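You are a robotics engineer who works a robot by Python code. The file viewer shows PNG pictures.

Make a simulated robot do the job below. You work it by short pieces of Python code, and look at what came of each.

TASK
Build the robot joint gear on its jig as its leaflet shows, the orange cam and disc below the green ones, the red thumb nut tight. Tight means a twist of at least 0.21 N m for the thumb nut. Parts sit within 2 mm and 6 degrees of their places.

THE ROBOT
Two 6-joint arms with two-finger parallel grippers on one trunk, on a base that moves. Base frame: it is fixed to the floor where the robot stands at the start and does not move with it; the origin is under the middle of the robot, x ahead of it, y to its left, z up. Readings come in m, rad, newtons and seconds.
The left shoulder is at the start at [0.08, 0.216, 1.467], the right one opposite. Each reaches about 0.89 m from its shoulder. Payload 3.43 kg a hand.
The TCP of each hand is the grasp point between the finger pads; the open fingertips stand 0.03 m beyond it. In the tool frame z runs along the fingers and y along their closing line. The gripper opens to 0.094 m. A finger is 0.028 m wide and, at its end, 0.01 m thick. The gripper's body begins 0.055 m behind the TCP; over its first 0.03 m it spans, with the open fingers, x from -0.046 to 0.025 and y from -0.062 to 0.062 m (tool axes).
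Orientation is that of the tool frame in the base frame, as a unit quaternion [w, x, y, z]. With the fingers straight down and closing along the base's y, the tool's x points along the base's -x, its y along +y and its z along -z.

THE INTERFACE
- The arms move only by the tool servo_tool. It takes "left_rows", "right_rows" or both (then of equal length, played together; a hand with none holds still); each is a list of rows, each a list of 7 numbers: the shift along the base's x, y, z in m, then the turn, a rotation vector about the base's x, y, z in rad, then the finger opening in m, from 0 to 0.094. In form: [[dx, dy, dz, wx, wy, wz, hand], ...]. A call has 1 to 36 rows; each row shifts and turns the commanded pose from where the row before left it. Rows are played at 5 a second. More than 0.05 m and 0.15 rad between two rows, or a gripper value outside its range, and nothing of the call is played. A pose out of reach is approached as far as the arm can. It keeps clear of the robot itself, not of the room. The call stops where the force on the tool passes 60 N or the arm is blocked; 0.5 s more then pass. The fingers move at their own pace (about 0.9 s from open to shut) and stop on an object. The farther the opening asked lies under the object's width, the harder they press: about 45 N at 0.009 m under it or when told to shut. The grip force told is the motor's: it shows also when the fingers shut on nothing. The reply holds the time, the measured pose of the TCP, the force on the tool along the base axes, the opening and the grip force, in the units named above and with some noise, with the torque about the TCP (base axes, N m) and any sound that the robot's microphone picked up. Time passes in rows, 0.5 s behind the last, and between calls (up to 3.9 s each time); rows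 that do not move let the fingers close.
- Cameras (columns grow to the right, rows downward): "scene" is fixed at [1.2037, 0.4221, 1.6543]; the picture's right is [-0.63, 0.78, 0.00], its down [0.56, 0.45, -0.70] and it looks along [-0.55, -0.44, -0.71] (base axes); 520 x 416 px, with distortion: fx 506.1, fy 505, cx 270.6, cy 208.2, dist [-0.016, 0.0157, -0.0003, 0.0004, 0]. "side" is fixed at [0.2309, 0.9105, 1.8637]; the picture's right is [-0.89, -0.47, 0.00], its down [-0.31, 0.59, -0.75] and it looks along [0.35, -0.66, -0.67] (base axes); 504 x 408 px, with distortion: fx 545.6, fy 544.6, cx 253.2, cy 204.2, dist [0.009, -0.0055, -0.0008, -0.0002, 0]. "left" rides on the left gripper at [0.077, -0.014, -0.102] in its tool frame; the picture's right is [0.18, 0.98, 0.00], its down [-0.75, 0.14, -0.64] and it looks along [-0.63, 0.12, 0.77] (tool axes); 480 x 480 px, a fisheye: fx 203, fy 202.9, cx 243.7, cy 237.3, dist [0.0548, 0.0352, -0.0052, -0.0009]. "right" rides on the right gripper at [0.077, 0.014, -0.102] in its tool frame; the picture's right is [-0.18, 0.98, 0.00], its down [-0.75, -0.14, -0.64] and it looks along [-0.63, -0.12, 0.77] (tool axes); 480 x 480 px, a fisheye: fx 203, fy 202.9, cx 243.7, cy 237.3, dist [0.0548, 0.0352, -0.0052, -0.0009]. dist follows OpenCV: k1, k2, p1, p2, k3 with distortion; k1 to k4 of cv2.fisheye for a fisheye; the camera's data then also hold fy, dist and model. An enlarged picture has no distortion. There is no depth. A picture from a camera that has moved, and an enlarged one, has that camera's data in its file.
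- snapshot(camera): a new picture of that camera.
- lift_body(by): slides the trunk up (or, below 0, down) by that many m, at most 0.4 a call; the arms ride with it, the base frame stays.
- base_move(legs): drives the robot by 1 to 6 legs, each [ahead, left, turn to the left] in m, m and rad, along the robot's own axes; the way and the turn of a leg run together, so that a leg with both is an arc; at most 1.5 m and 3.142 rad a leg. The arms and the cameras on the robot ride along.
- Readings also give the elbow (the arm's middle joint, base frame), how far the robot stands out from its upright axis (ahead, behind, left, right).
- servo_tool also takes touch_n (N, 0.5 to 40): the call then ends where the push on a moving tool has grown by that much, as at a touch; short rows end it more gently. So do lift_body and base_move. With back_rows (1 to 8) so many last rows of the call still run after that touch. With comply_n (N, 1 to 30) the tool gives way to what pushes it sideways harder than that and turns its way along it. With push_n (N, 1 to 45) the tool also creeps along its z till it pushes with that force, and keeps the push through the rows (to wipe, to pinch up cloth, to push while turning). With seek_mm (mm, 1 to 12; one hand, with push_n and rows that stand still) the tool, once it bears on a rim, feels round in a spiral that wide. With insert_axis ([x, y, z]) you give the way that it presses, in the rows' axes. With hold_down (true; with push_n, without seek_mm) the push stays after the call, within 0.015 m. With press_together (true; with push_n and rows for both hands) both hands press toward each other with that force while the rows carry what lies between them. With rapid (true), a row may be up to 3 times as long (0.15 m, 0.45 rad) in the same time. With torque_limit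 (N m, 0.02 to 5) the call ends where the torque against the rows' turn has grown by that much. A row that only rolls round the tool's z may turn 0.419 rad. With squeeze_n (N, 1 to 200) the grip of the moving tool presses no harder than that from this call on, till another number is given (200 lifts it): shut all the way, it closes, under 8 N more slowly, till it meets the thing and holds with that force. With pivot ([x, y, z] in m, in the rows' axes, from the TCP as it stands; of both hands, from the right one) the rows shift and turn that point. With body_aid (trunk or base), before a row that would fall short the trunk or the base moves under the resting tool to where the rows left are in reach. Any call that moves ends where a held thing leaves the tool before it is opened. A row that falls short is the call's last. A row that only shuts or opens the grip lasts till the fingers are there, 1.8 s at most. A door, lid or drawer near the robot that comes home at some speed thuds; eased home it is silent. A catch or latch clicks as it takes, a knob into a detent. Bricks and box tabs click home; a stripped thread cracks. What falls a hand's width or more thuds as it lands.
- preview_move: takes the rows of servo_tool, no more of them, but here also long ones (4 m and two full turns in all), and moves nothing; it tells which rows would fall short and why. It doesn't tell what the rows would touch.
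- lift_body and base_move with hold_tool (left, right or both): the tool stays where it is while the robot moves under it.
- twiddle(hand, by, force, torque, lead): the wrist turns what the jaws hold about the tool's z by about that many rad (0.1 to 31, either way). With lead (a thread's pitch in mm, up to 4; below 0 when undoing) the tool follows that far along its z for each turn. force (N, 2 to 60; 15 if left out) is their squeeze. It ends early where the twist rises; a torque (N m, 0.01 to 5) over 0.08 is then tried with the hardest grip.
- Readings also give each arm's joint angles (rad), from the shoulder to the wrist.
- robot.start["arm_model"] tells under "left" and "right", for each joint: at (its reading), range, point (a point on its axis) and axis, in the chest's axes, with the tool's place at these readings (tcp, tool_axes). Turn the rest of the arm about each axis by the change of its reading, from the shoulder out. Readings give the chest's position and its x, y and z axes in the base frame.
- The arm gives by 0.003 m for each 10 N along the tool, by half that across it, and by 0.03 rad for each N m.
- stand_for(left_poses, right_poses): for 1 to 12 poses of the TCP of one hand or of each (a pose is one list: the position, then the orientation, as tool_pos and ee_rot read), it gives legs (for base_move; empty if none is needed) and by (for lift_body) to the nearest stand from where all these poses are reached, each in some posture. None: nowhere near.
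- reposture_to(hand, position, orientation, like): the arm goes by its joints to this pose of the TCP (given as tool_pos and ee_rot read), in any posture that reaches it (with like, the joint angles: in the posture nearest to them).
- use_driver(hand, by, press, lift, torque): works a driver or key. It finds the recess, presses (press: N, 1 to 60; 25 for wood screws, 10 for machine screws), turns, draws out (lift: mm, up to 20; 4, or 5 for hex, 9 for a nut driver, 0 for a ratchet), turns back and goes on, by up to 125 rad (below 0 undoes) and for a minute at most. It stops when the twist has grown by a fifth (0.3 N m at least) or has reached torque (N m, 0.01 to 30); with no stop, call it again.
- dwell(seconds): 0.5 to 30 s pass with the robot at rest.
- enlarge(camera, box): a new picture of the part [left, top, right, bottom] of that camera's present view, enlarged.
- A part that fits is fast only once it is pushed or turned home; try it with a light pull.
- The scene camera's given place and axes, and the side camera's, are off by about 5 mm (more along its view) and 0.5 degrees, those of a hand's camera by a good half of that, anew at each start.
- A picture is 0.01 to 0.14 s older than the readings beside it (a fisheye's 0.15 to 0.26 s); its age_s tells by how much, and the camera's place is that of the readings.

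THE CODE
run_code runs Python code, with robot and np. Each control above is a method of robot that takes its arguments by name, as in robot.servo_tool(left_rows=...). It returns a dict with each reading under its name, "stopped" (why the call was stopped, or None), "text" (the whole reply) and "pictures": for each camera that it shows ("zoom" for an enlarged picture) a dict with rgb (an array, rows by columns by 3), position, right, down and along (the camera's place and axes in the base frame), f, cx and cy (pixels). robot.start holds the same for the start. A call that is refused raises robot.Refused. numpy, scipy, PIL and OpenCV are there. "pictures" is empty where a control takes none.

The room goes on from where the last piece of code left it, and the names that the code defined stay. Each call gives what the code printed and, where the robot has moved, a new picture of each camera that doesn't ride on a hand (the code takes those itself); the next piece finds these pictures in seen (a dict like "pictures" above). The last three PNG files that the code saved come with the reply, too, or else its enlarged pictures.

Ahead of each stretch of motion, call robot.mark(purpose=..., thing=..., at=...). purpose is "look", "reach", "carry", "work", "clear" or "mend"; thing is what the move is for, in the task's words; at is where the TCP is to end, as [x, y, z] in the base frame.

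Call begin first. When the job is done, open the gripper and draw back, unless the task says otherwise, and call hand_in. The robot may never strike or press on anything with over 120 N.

Request:
begin()

```text
The code runs in /workdir/runs/start0.
clock: 0.0
left_tool_pos: [0.5628, 0.3449, 1.0004]
left_ee_rot: [0.0, 0.0, 1.0, 0.0]
left_contact_force: [-0.1, -1.0, -0.5]
left_ft_torque: [0.04, -0.01, 0.0]
left_finger_gap: 0.094
left_finger_force: 0.1
left_joint angles: [0.262, 0.428, 0.0, 1.422, 0.0, -1.85, -0.262]
left_elbow: [0.2558, 0.2621, 1.1531]
right_tool_pos: [0.4456, -0.1156, 0.9988]
right_ee_rot: [0.0, 0.0, 1.0, 0.0]
right_contact_force: [-0.4, -0.2, 0.2]
right_ft_torque: [-0.02, 0.04, -0.01]
right_finger_gap: 0.0942
right_finger_force: 0.2
right_joint angles: [-0.269, 0.103, 0.0, 1.883, 0.0, -1.986, 0.269]
right_elbow: [0.15, -0.1947, 1.1127]
trunk travel left (down, up): [-0.799, 0.041]
robot x, y, heading: [-0.0031, 0.0014, -0.002]
stands out: [0.609, 0.332, 0.407, 0.304]
chest position: [-0.0002, 0.0, 1.4667]
chest axes: [[1.0, 0.0, -0.0002], [0.0, 1.0, 0.0], [0.0002, 0.0, 1.0]]
at 0 s; pictures: scene, side
```

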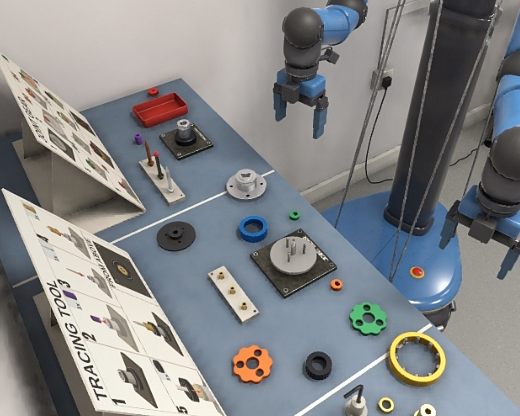

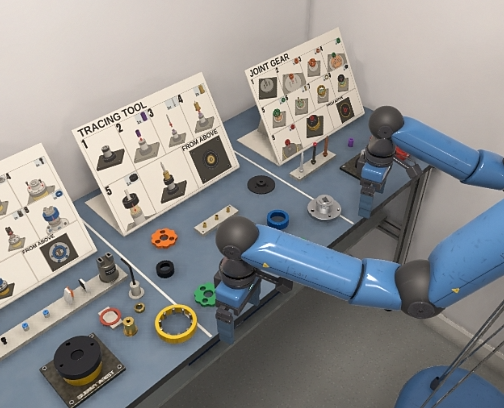

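```python
from PIL import Image
import cv2
print(robot.start.keys())
for k,p in robot.start['pictures'].items():
    print(k,{a:b for a,b in p.items() if a!='rgb'})
r=robot.enlarge(camera='side',box=[240,20,370,170])
print({a:b for a,b in r['pictures']['zoom'].items() if a!='rgb'}, r['pictures']['zoom']['rgb'].shape)
print(r['text'])
print(robot.start['arm_model'])
```

```text
dict_keys(['stopped', 'text', 'clock', 'left_tool_pos', 'left_ee_rot', 'left_contact_force', 'left_ft_torque', 'left_finger_gap', 'left_finger_force', 'left_joint angles', 'left_elbow', 'right_tool_pos', 'right_ee_rot', 'right_contact_force', 'right_ft_torque', 'right_finger_gap', 'right_finger_force', 'right_joint angles', 'right_elbow', 'trunk travel left (down, up)', 'robot x, y, heading', 'stands out', 'chest position', 'chest axes', 'pictures', 'arm_model'])
scene {'position': array([1.2037, 0.4221, 1.6543]), 'right': array([-0.6261,  0.7797,  0.    ]), 'down': array([ 0.557 ,  0.4473, -0.6997]), 'along': array([-0.5456, -0.4381, -0.7144]), 'f': 506.1, 'cx': 270.6, 'cy': 208.2, 'fy': 505.0, 'dist': array([-0.016 ,  0.0157, -0.0003,  0.0004,  0.    ]), 'model': 'radial', 'age_s': 0.048}
right {'position': array([ 0.3698, -0.1003,  1.0994]), 'right': array([ 1.829e-01,  9.831e-01, -3.000e-04]), 'down': array([ 0.7529, -0.1399,  0.6431]), 'along': array([ 0.6322, -0.1178, -0.7658]), 'f': 203.0, 'cx': 243.7, 'cy': 237.3, 'fy': 202.9, 'dist': array([ 0.0548,  0.0352, -0.0052, -0.0009]), 'model': 'fisheye', 'age_s': 0.231}
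left {'position': array([0.4837, 0.3315, 1.1018]), 'right': array([-1.851e-01,  9.827e-01, -3.000e-04]), 'down': array([0.753 , 0.1421, 0.6425]), 'along': array([ 0.6314,  0.1188, -0.7663]), 'f': 203.0, 'cx': 243.7, 'cy': 237.3, 'fy': 202.9, 'dist': array([ 0.0548,  0.0352, -0.0052, -0.0009]), 'model': 'fisheye', 'age_s': 0.192}
side {'position': array([0.2309, 0.9105, 1.8637]), 'right': array([-0.8853, -0.465 ,  0.    ]), 'down': array([-0.3094,  0.5892, -0.7464]), 'along': array([ 0.3471, -0.6608, -0.6655]), 'f': 545.6, 'cx': 253.2, 'cy': 204.2, 'fy': 544.6, 'dist': array([ 0.009 , -0.0055, -0.0008, -0.0002,  0.    ]), 'model': 'radial', 'age_s': 0.031}
{'position': array([0.2309, 0.9105, 1.8637]), 'right': array([-0.8853, -0.465 ,  0.    ]), 'down': array([-0.3094,  0.5892, -0.7464]), 'along': array([ 0.3471, -0.6608, -0.6655]), 'f': 1485.4, 'cx': 111.0, 'cy': 501.3, 'age_s': 0.031} (408, 504, 3)
2.72 times; it has an f, cx and cy of its own
{'left': {'at': [0.26197, 0.42778, 0.0, 1.42262, 0.0, -1.85057, -0.26197], 'range': [[-1.8675, 1.8675], [-1.15192, 2.16421], [0.0, 0.0], [0.03491, 2.56563], [-2.86234, 2.86234], [-2.00713, 2.00713], [-3.00197, 3.00197]], 'point': [[0.0796, 0.2156, 0.1021], [0.0797, 0.2156, 0.0002], [0.1232, 0.2272, -0.0987], [0.2575, 0.2632, -0.3142], [0.3617, 0.2912, -0.3217], [0.5622, 0.3449, -0.262], [0.5622, 0.3449, -0.332]], 'axis': [[-0.0002, 0.0, 1.0], [0.2589, -0.9659, 0.0], [0.0, 0.0, 0.0], [0.2589, -0.9659, 0.0], [-0.9283, -0.2489, -0.2762], [0.2589, -0.9659, 0.0], [-0.0001, -0.0001, 1.0]], 'slides': [False, False, False, False, False, False, False], 'tcp': [0.5622, 0.3449, -0.467], 'tool_axes': [[-1.0, 0.0, -0.0001], [0.0, 1.0, 0.0001], [0.0001, 0.0001, -1.0]]}, 'right': {'at': [-0.2693, 0.1035, 0.0, 1.88286, -0.00035, -1.98618, 0.26861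], 'range': [[-1.8675, 1.8675], [-1.15192, 2.16421], [0.0, 0.0], [0.03491, 2.56563], [-2.86234, 2.86234], [-2.00713, 2.00713], [-3.00197, 3.00197]], 'point': [[0.0796, -0.2157, 0.1021], [0.0797, -0.2157, 0.0002], [0.0905, -0.2127, -0.1079], [0.1513, -0.1959, -0.3564], [0.2554, -0.1672, -0.3492], [0.4458, -0.1147, -0.262], [0.4458, -0.1147, -0.332]], 'axis': [[0.0002, 0.0, -1.0], [0.266, -0.964, 0.0], [0.0, 0.0, 0.0], [0.266, -0.964, 0.0], [0.8818, 0.2433, 0.404], [0.2659, -0.964, 0.0004], [0.0005, -0.0002, -1.0]], 'slides': [False, False, False, False, False, False, False], 'tcp': [0.4459, -0.1147, -0.467], 'tool_axes': [[-1.0, -0.0005, -0.0005], [-0.0005, 1.0, -0.0002], [0.0005, -0.0002, -1.0]]}}
at 0 s; pictures: 002_zoom.png
```

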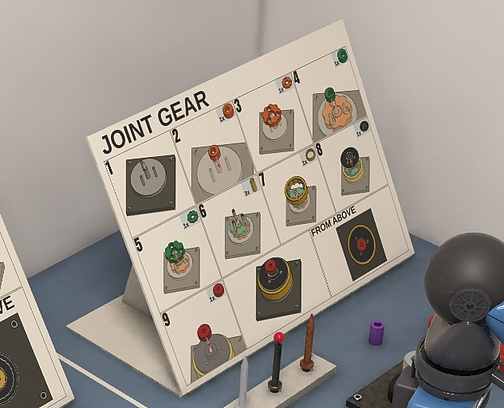

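```python
def zoom(cam,box,name=None,scale=2):
    r=robot.enlarge(camera=cam,box=[int(b) for b in box])
    p=r['pictures']['zoom']
    if name:
        im=Image.fromarray(p['rgb']); im=im.resize((int(im.width*scale),int(im.height*scale)),Image.LANCZOS); im.save(name)
    return p
z1=zoom('side',[246,55,306,105],'a.png')
z2=zoom('side',[295,35,355,85],'b.png')
z3=zoom('side',[258,90,328,150],'c.png')
```

```text
at 0 s; pictures: a.png, b.png, c.png
```

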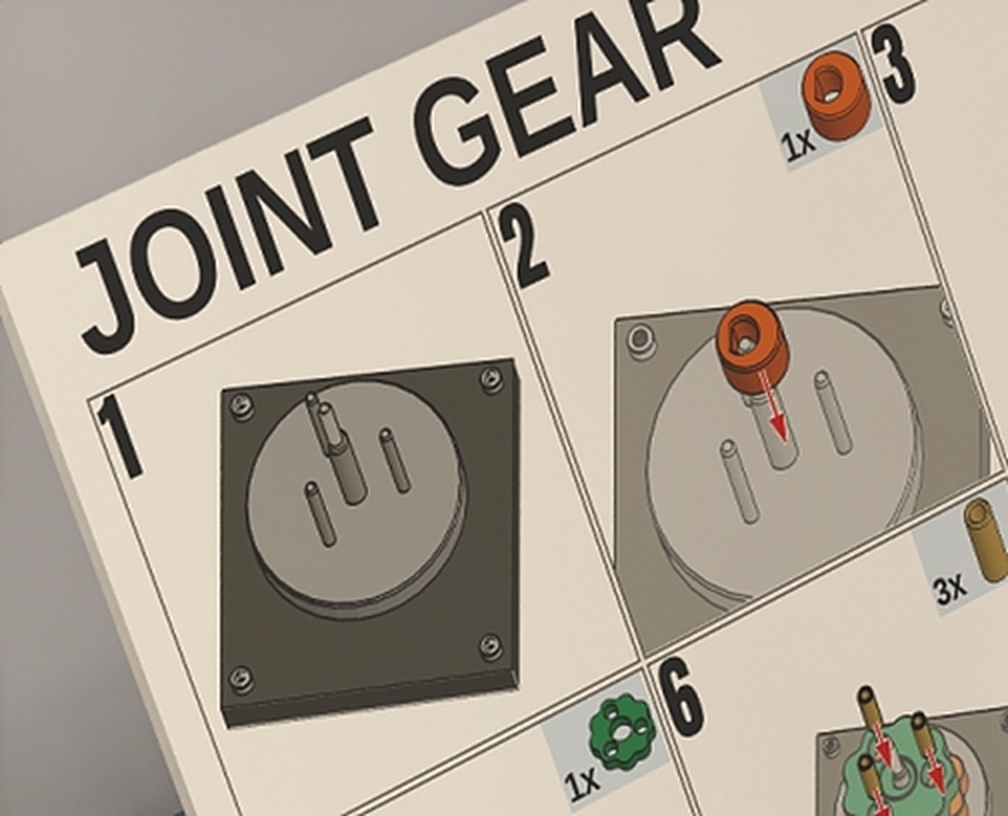

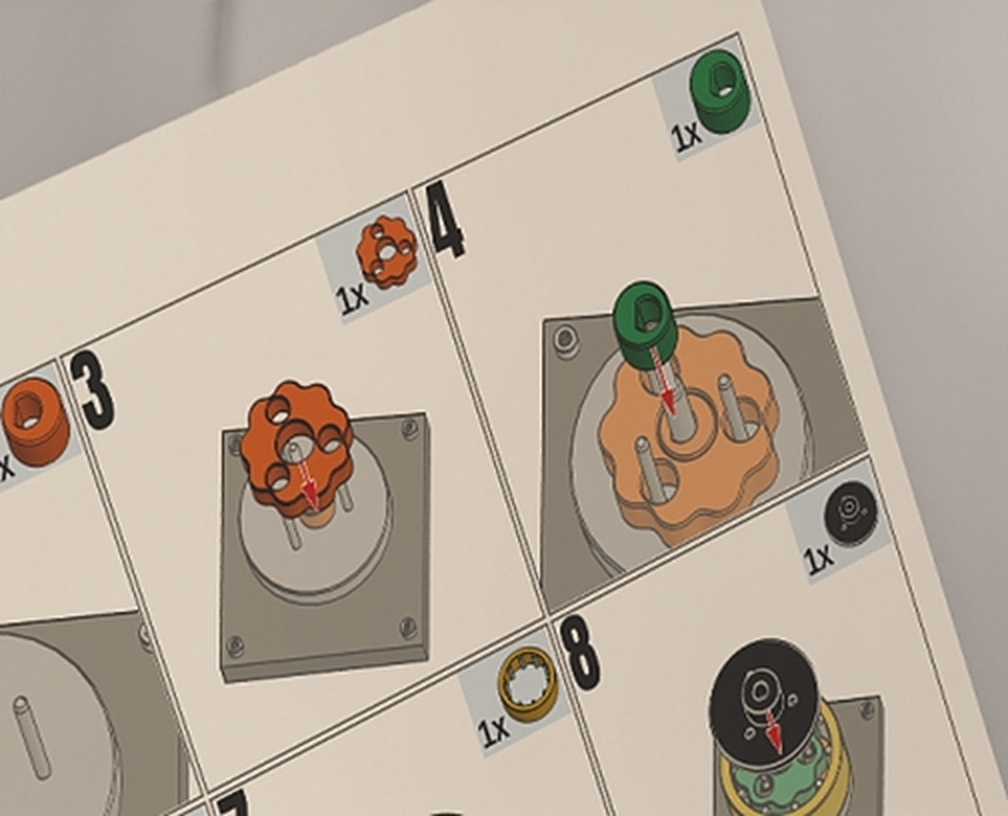

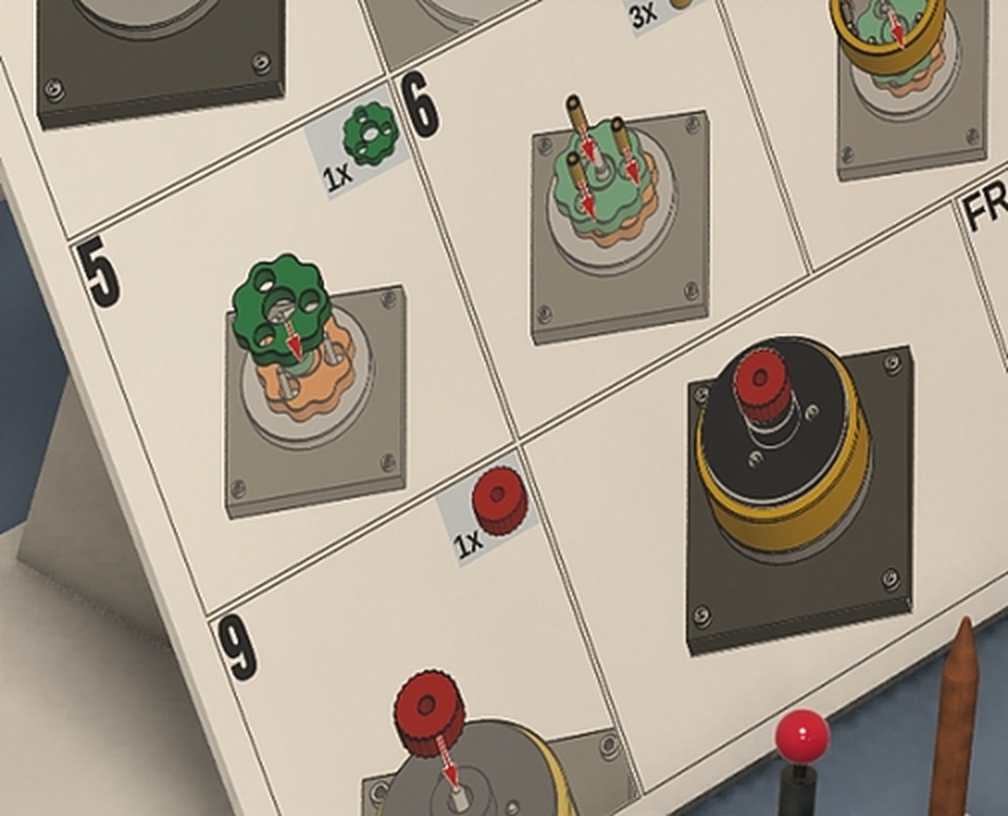

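```python
z1=zoom('side',[305,68,355,108],'a.png')
z2=zoom('side',[318,88,368,128],'b.png')
z3=zoom('scene',[140,150,460,410],'c.png')
```

```text
at 0 s; pictures: a.png, b.png, c.png
```

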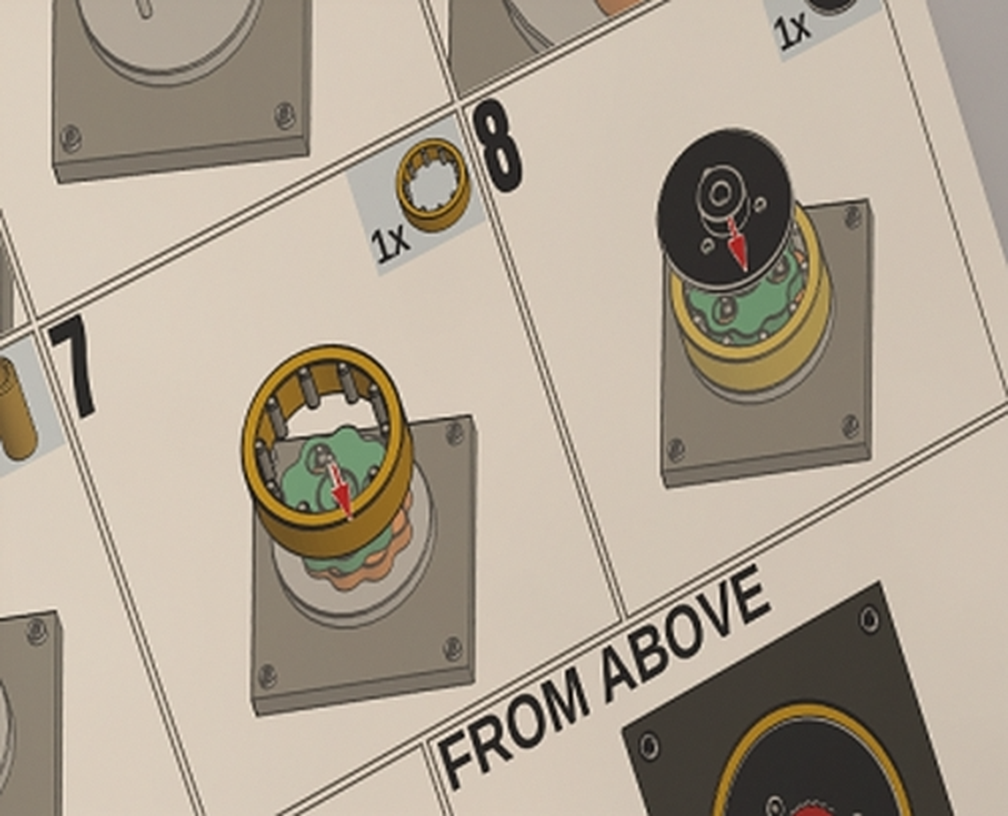

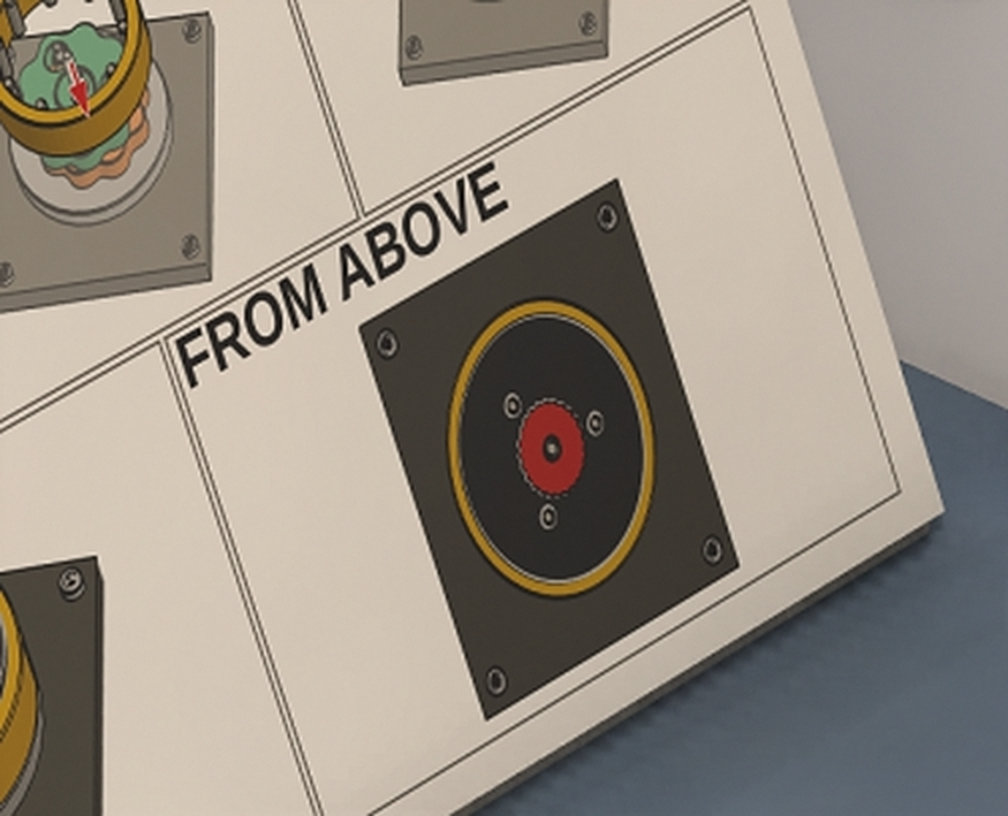

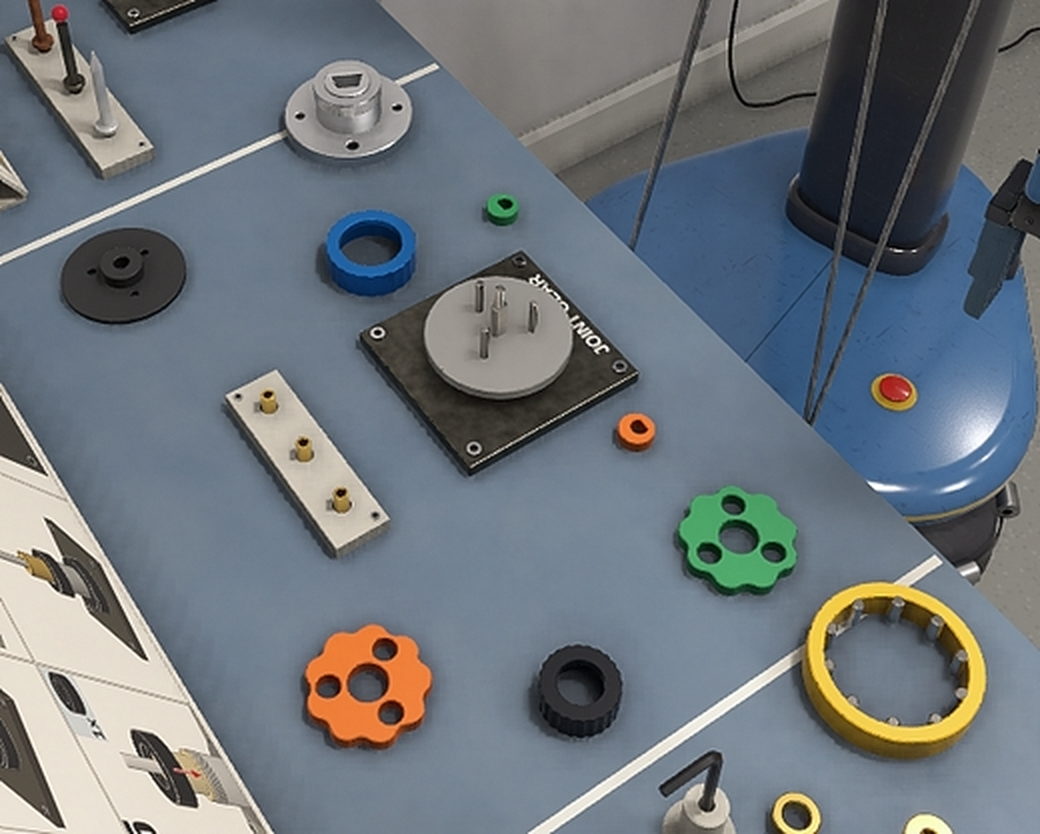

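```python
z1=zoom('scene',[110,70,240,174],'a.png')
z2=zoom('scene',[250,222,340,300],'b.png')
im=np.hstack([robot.start['pictures']['left']['rgb'],robot.start['pictures']['right']['rgb']])
Image.fromarray(im).resize((1920,960),Image.LANCZOS).save('c.png')
```

```text
at 0 s; pictures: a.png, b.png, c.png
```

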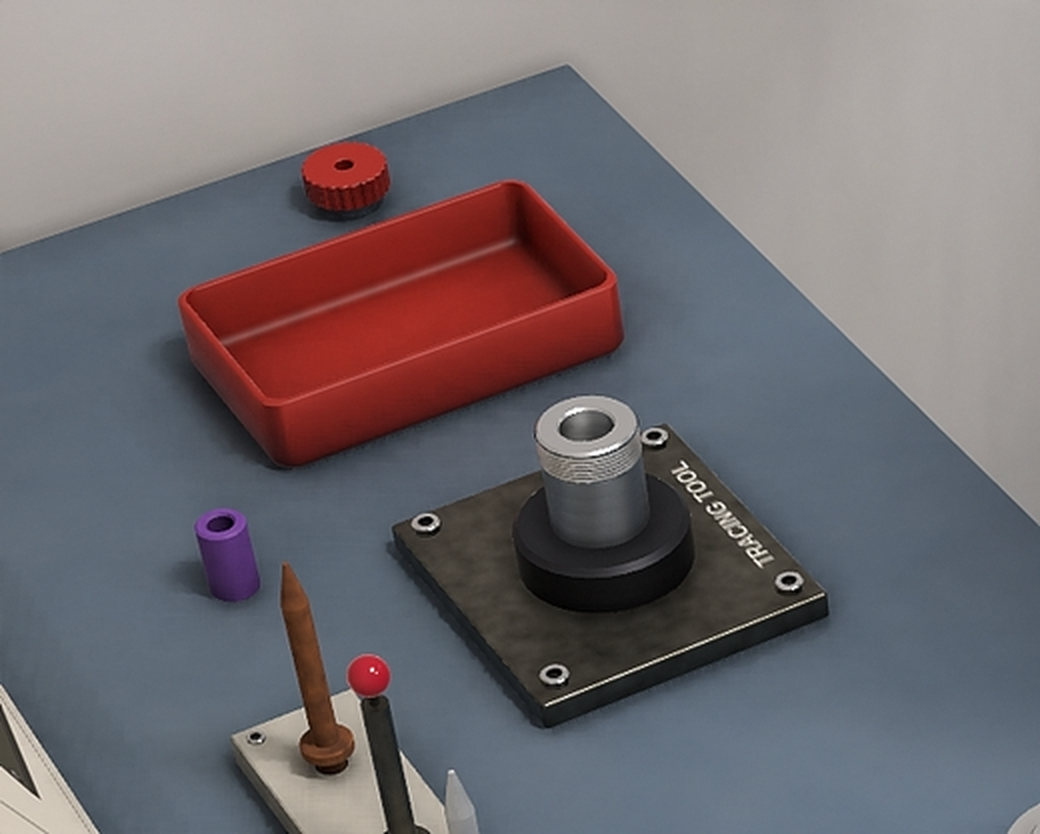

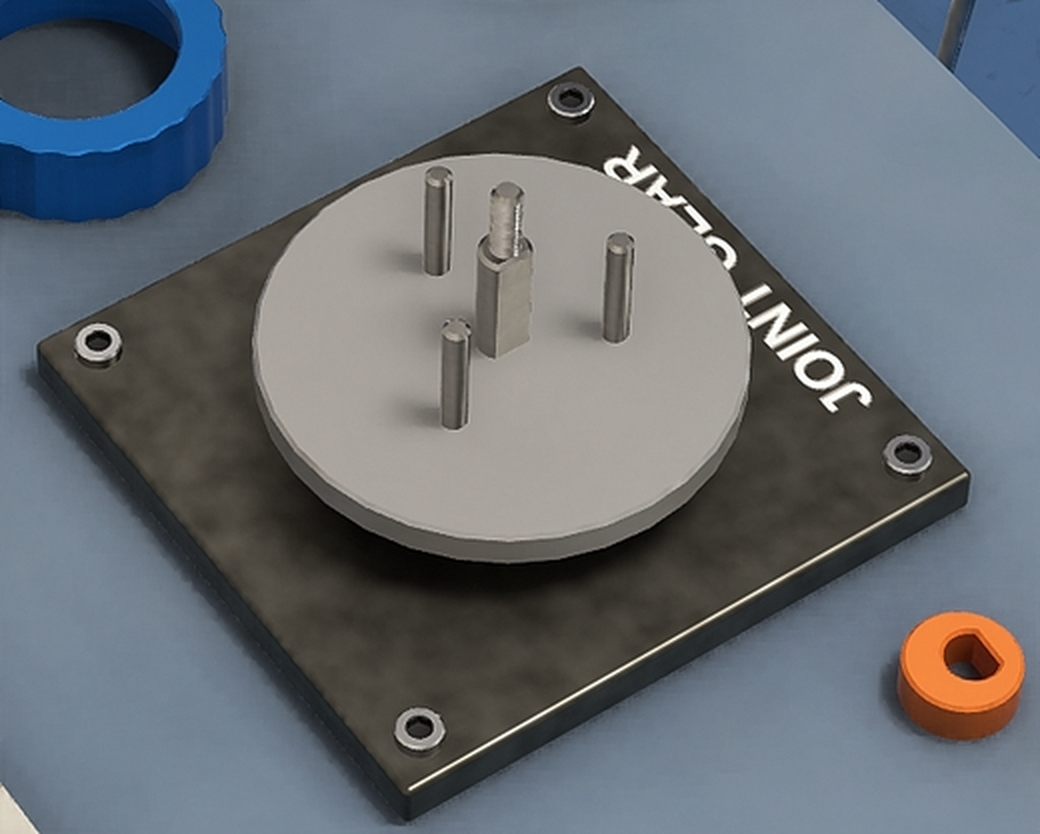

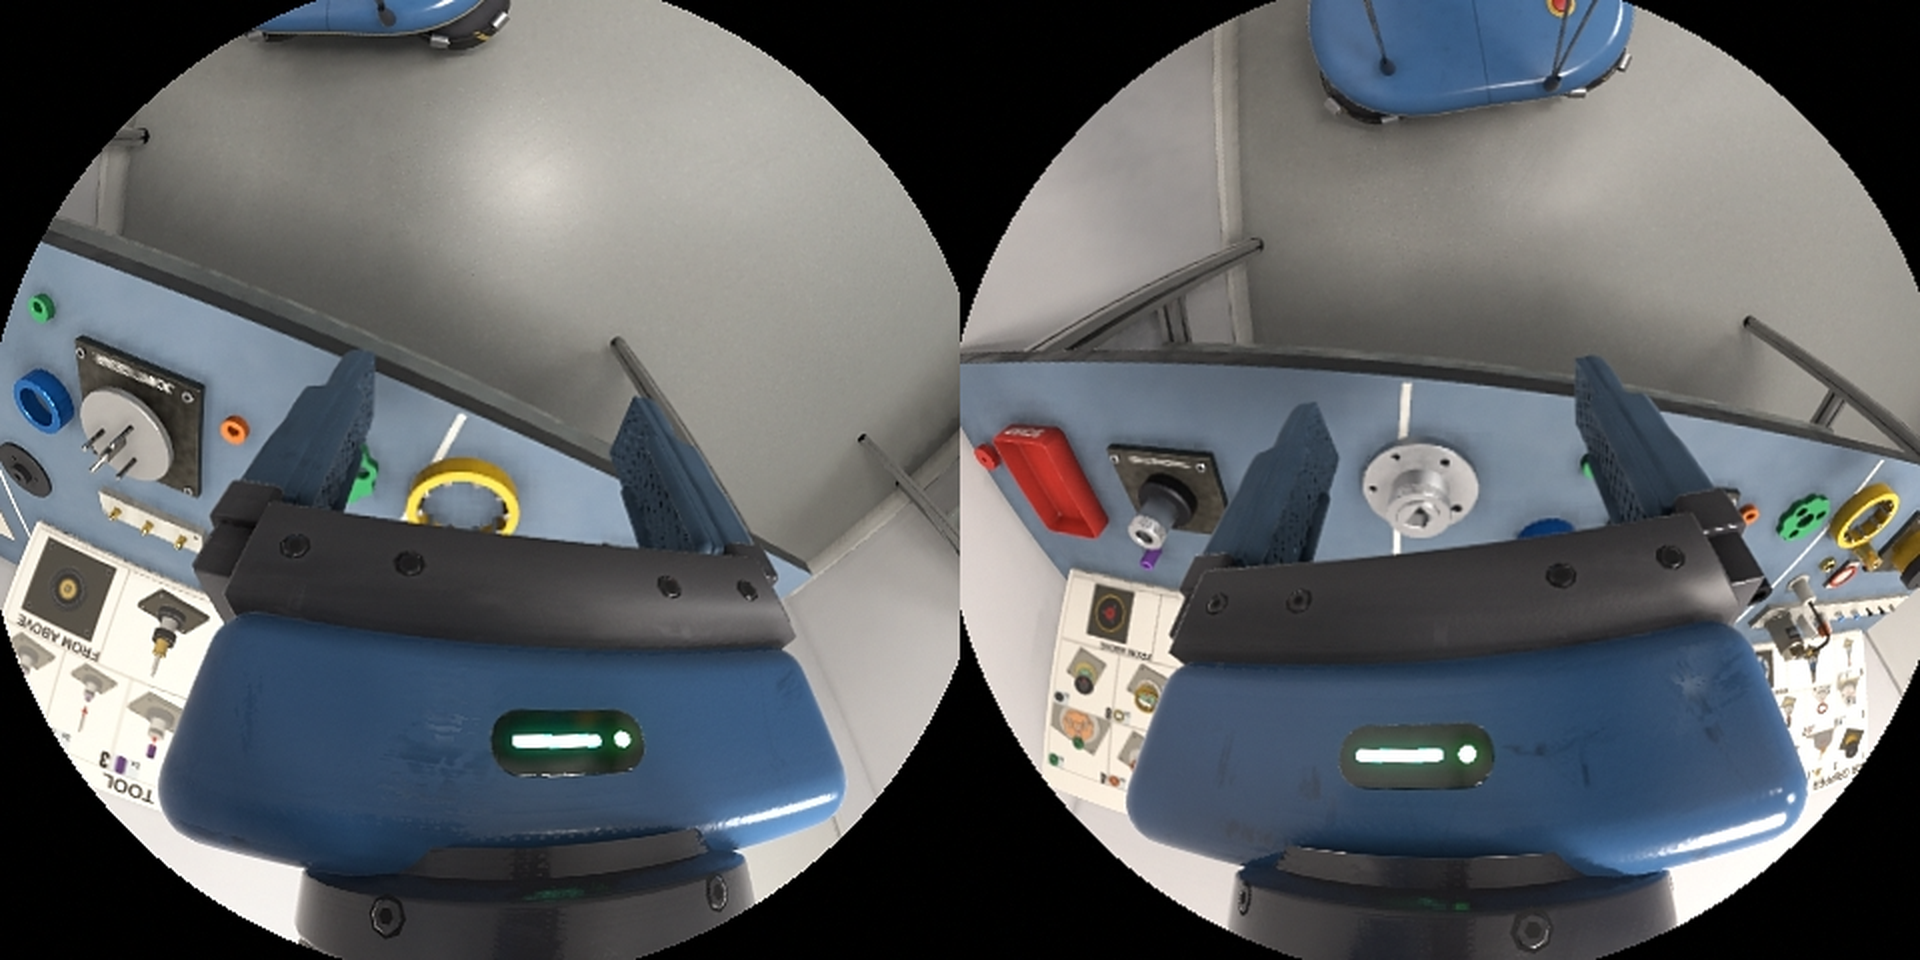

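```python
from scipy.spatial.transform import Rotation as Rot
from scipy.optimize import least_squares
np.set_printoptions(precision=4,suppress=True,linewidth=160)
def meta(p): return {a:b for a,b in p.items() if a!='rgb'}
def Rm(p): 
    M=np.array([p['right'],p['down'],p['along']],float).T
    u,s,vt=np.linalg.svd(M); return u@vt
def proj(p,X):
    X=np.atleast_2d(X); c=(X-p['position'])@Rm(p)
    x=c[:,0]/c[:,2]; y=c[:,1]/c[:,2]
    m=p.get('model')
    if m=='fisheye':
        r=np.hypot(c[:,0],c[:,1]); th=np.arctan2(r,c[:,2]); k=p['dist']
        td=th*(1+k[0]*th**2+k[1]*th**4+k[2]*th**6+k[3]*th**8)
        x=c[:,0]/r*td; y=c[:,1]/r*td
    elif m=='radial':
        k1,k2,p1,p2,k3=p['dist']; r2=x*x+y*y; s=1+k1*r2+k2*r2*r2+k3*r2**3
        x,y=x*s+2*p1*x*y+p2*(r2+2*x*x), y*s+p1*(r2+2*y*y)+2*p2*x*y
    return np.c_[p['f']*x+p['cx'],p.get('fy',p['f'])*y+p['cy']]
def rays(p,uv):
    uv=np.atleast_2d(np.array(uv,float)); K=np.array([[p['f'],0,p['cx']],[0,p.get('fy',p['f']),p['cy']],[0,0,1]])
    m=p.get('model')
    if m=='fisheye': n=cv2.fisheye.undistortPoints(uv[:,None,:],K,np.array(p['dist']))[:,0]
    elif m=='radial': n=cv2.undistortPoints(uv[:,None,:],K,np.array(p['dist']))[:,0]
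    else: n=(uv-K[:2,2])/np.diag(K)[:2]
    d=np.c_[n,np.ones(len(n))]@Rm(p).T
    return d/np.linalg.norm(d,axis=1)[:,None]
def onz(p,uv,z):
    d=rays(p,uv); o=np.array(p['position']); return o+d*((z-o[2])/d[:,2])[:,None]
def tri(obs):
    A=np.zeros((3,3));b=np.zeros(3)
    for p,uv in obs:
        d=rays(p,uv)[0];M=np.eye(3)-np.outer(d,d);A+=M;b+=M@p['position']
    X=np.linalg.solve(A,b)
    return X,[float(np.linalg.norm(np.cross(X-p['position'],rays(p,uv)[0]))) for p,uv in obs]
zjig_scene=z2
zl=zoom('left',[5,140,135,280],'a.png'); print(meta(zl),zl['rgb'].shape)
zs=zoom('side',[130,160,350,350],'b.png'); print(meta(zs))
zr=zoom('right',[0,190,140,300],'c.png'); print(meta(zr))
S=robot.start['pictures']
print(tri([(S['scene'],(252,363)),(S['side'],(164,237))]))
print(tri([(S['scene'],(175,231)),(S['side'],(261,182))]))
print(tri([(S['scene'],(336,284)),(S['left'],(117,215))]))
print(tri([(S['scene'],(153,90)),(S['right'],(13,229))]))
```

```text
{'position': array([0.4837, 0.3315, 1.1018]), 'right': array([-0.1851,  0.9827, -0.0003]), 'down': array([0.753 , 0.1421, 0.6425]), 'along': array([ 0.6314,  0.1188, -0.7663]), 'f': 193.8, 'cx': 415.5, 'cy': 415.5, 'age_s': 0.192} (480, 480, 3)
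{'position': array([0.2309, 0.9105, 1.8637]), 'right': array([-0.8853, -0.465 ,  0.    ]), 'down': array([-0.3094,  0.5892, -0.7464]), 'along': array([ 0.3471, -0.6608, -0.6655]), 'f': 1170.0, 'cx': 280.1, 'cy': 94.9, 'age_s': 0.031}
{'position': array([ 0.3698, -0.1003,  1.0994]), 'right': array([ 0.1829,  0.9831, -0.0003]), 'down': array([ 0.7529, -0.1399,  0.6431]), 'along': array([ 0.6322, -0.1178, -0.7658]), 'f': 335.5, 'cx': 664.4, 'cy': 217.7, 'age_s': 0.231}
(array([0.9009, 0.1366, 0.8579]), [0.003176805506412278, 0.003176805506412185])
(array([ 0.7773, -0.1776,  0.8637]), [0.0004971030789205146, 0.0004971030789205203])
(array([0.6767, 0.1608, 0.8578]), [0.001205805632489052, 0.0012058056324891582])
(array([ 0.448 , -0.6101,  0.8699]), [0.00023368283840569248, 0.00023368283840586164])
at 0 s; pictures: a.png, b.png, c.png
```

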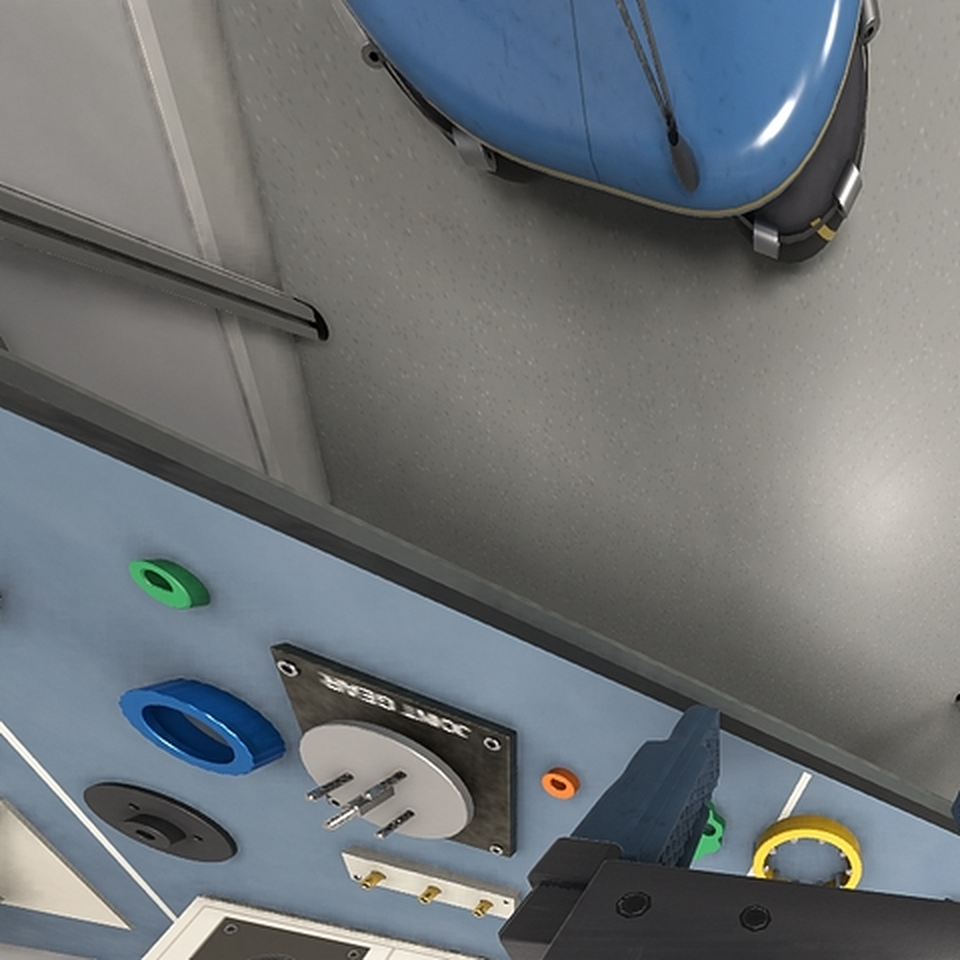

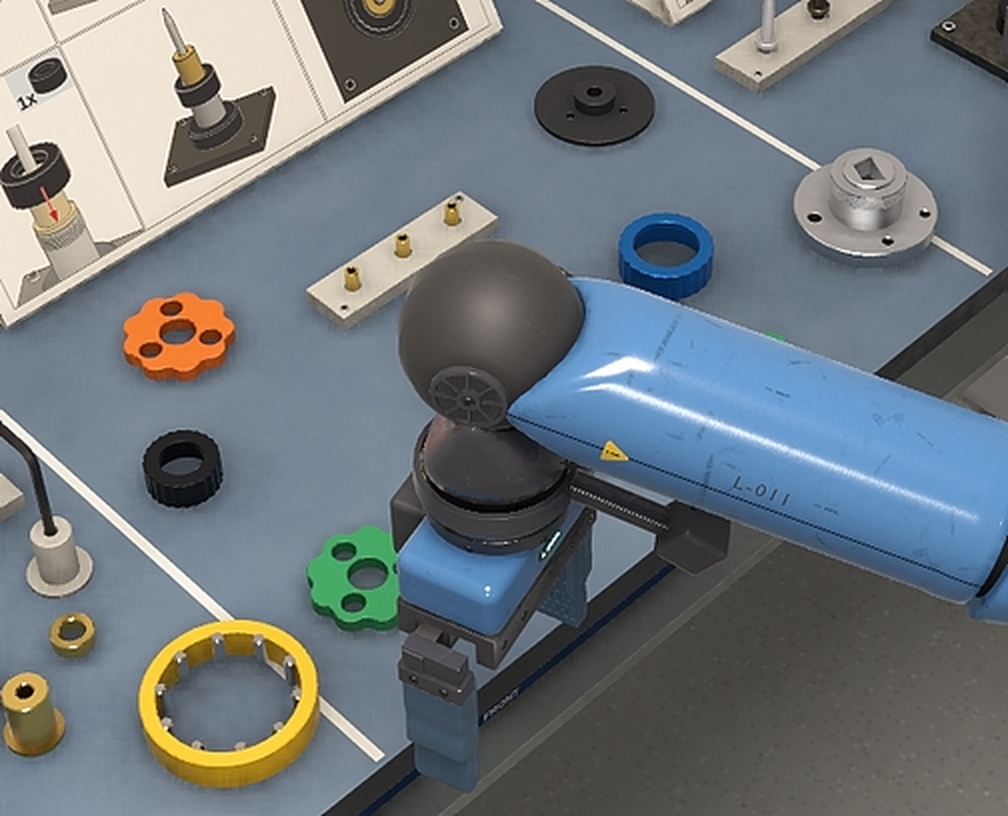

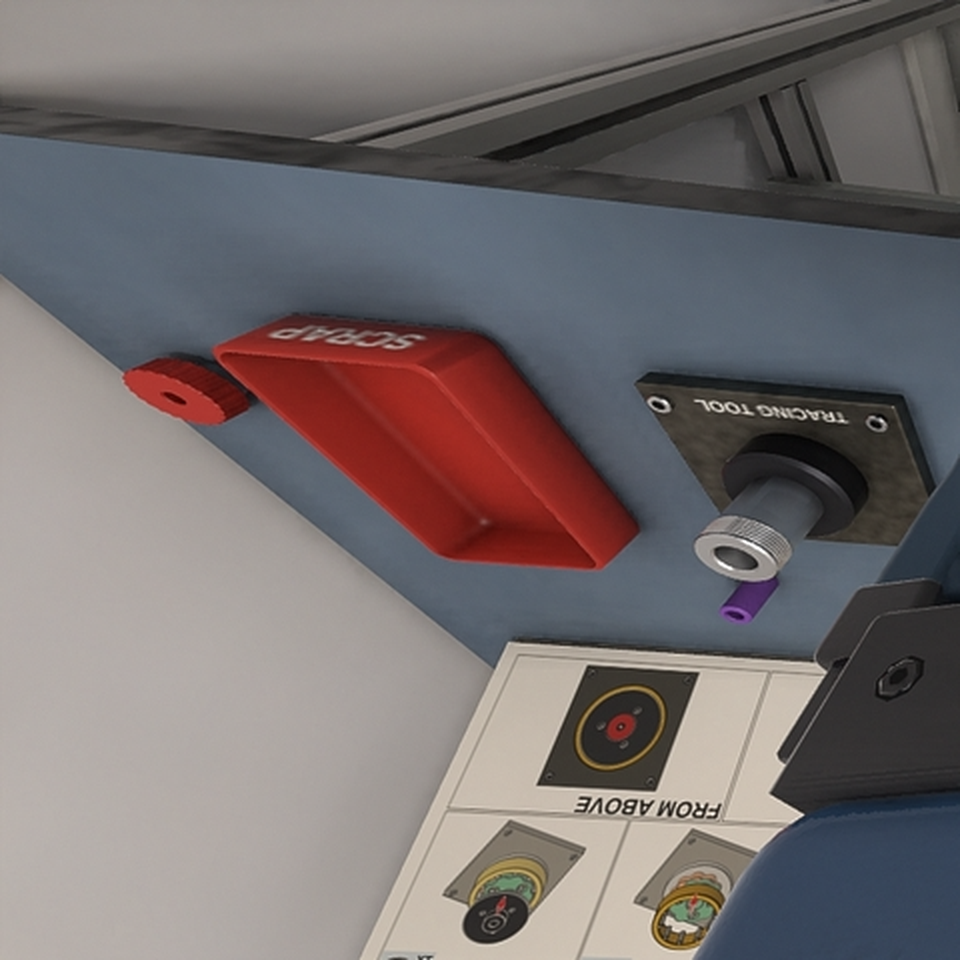

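```python
def zoom_at(cam,X,half=None,base=None):
    base=base or robot.snapshot(camera=cam)['pictures'][cam]
    u,v=proj(base,X)[0]; H,W=base['rgb'].shape[:2]
    hw=half or W/12; hh=hw*H/W
    u=np.clip(u,hw,W-hw); v=np.clip(v,hh,H-hh)
    r=robot.enlarge(camera=cam,box=[int(round(u-hw)),int(round(v-hh)),int(round(u+hw)),int(round(v+hh))])
    p=r['pictures']['zoom']; p['cam']=cam
    return p
def topview(p,c,half,res=0.0001,z=None):
    # picture: up=+x, left=+y
    n=int(round(2*half/res)); g=(np.arange(n)-(n-1)/2)*res
    V,U=np.meshgrid(g,g,indexing='ij')
    X=np.c_[(c[0]-V).ravel(),(c[1]-U).ravel(),np.full(n*n,c[2] if z is None else z)]
    uv=proj(p,X).astype(np.float32).reshape(n,n,2)
    return cv2.remap(p['rgb'],uv[...,0],uv[...,1],cv2.INTER_CUBIC)
def up(a,s=2): return cv2.resize(a,None,fx=s,fy=s,interpolation=cv2.INTER_CUBIC)
def save(name,*rows):
    rows=[np.hstack(r) if isinstance(r,(list,tuple)) else r for r in rows]
    W=max(r.shape[1] for r in rows)
    Image.fromarray(np.vstack([np.pad(r,((0,0),(0,W-r.shape[1]),(0,0))) for r in rows])).save(name)
px=dict(ocam=(336,284),gcam=(295,215),odisc=(252,363),gdisc=(368,318),ring=(417,357),cover=(176,235),rack=(232,293),nut=(153,91),jig=(293,252))
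Z0={}
for k,v in px.items():
    X=onz(S['scene'],v,0.858)[0]; print(k,X)
    Z0[k]=zoom_at('scene',X,base=S['scene'])
print(meta(Z0['jig']))
print('edge',onz(S['scene'],[(181,78),(330,222),(520,401)],0.85))
save('a.png',[up(Z0['ocam']['rgb'][140:280,190:330],6),up(Z0['gcam']['rgb'][140:280,190:330],6)])
save('b.png',[up(Z0['odisc']['rgb'],1.8),up(Z0['gdisc']['rgb'],1.8)],[up(Z0['ring']['rgb'],1.8),up(Z0['cover']['rgb'],1.8)])
save('c.png',[up(Z0['rack']['rgb']),up(Z0['nut']['rgb'][104:312,160:360],4)])
```

```text
ocam [0.6762 0.1596 0.858 ]
gcam [ 0.5785 -0.0119  0.858 ]
odisc [0.9025 0.1398 0.858 ]
gdisc [0.703  0.2471 0.858 ]
ring [0.7174 0.3529 0.858 ]
cover [ 0.7811 -0.1715  0.858 ]
rack [0.8168 0.0178 0.858 ]
nut [ 0.4398 -0.6221  0.858 ]
jig [0.6644 0.0473 0.858 ]
{'position': array([1.2037, 0.4221, 1.6543]), 'right': array([-0.6261,  0.7797,  0.    ]), 'down': array([ 0.557 ,  0.4473, -0.6997]), 'along': array([-0.5456, -0.4381, -0.7144]), 'f': 3008.2, 'cx': 126.6, 'cy': -52.3, 'age_s': 0.048, 'cam': 'scene'}
edge [[ 0.3322 -0.6204  0.85  ]
 [ 0.5416  0.0555  0.85  ]
 [ 0.6785  0.5194  0.85  ]]
Traceback (most recent call last):
  File "code6", line 31, in <module>
    save('c.png',[up(Z0['rack']['rgb']),up(Z0['nut']['rgb'][104:312,160:360],4)])
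    ~~~~^^^^^^^^^^^^^^^^^^^^^^^^^^^^^^^^^^^^^^^^^^^^^^^^^^^^^^^^^^^^^^^^^^^^^^^^^
  File "code6", line 19, in save
    rows=[np.hstack(r) if isinstance(r,(list,tuple)) else r for r in rows]
          ~~~~~~~~~^^^
ValueError: all the input array dimensions except for the concatenation axis must match exactly, but along dimension 0, the array at index 0 has size 834 and the array at index 1 has size 832
at 0 s; pictures: a.png, b.png
```

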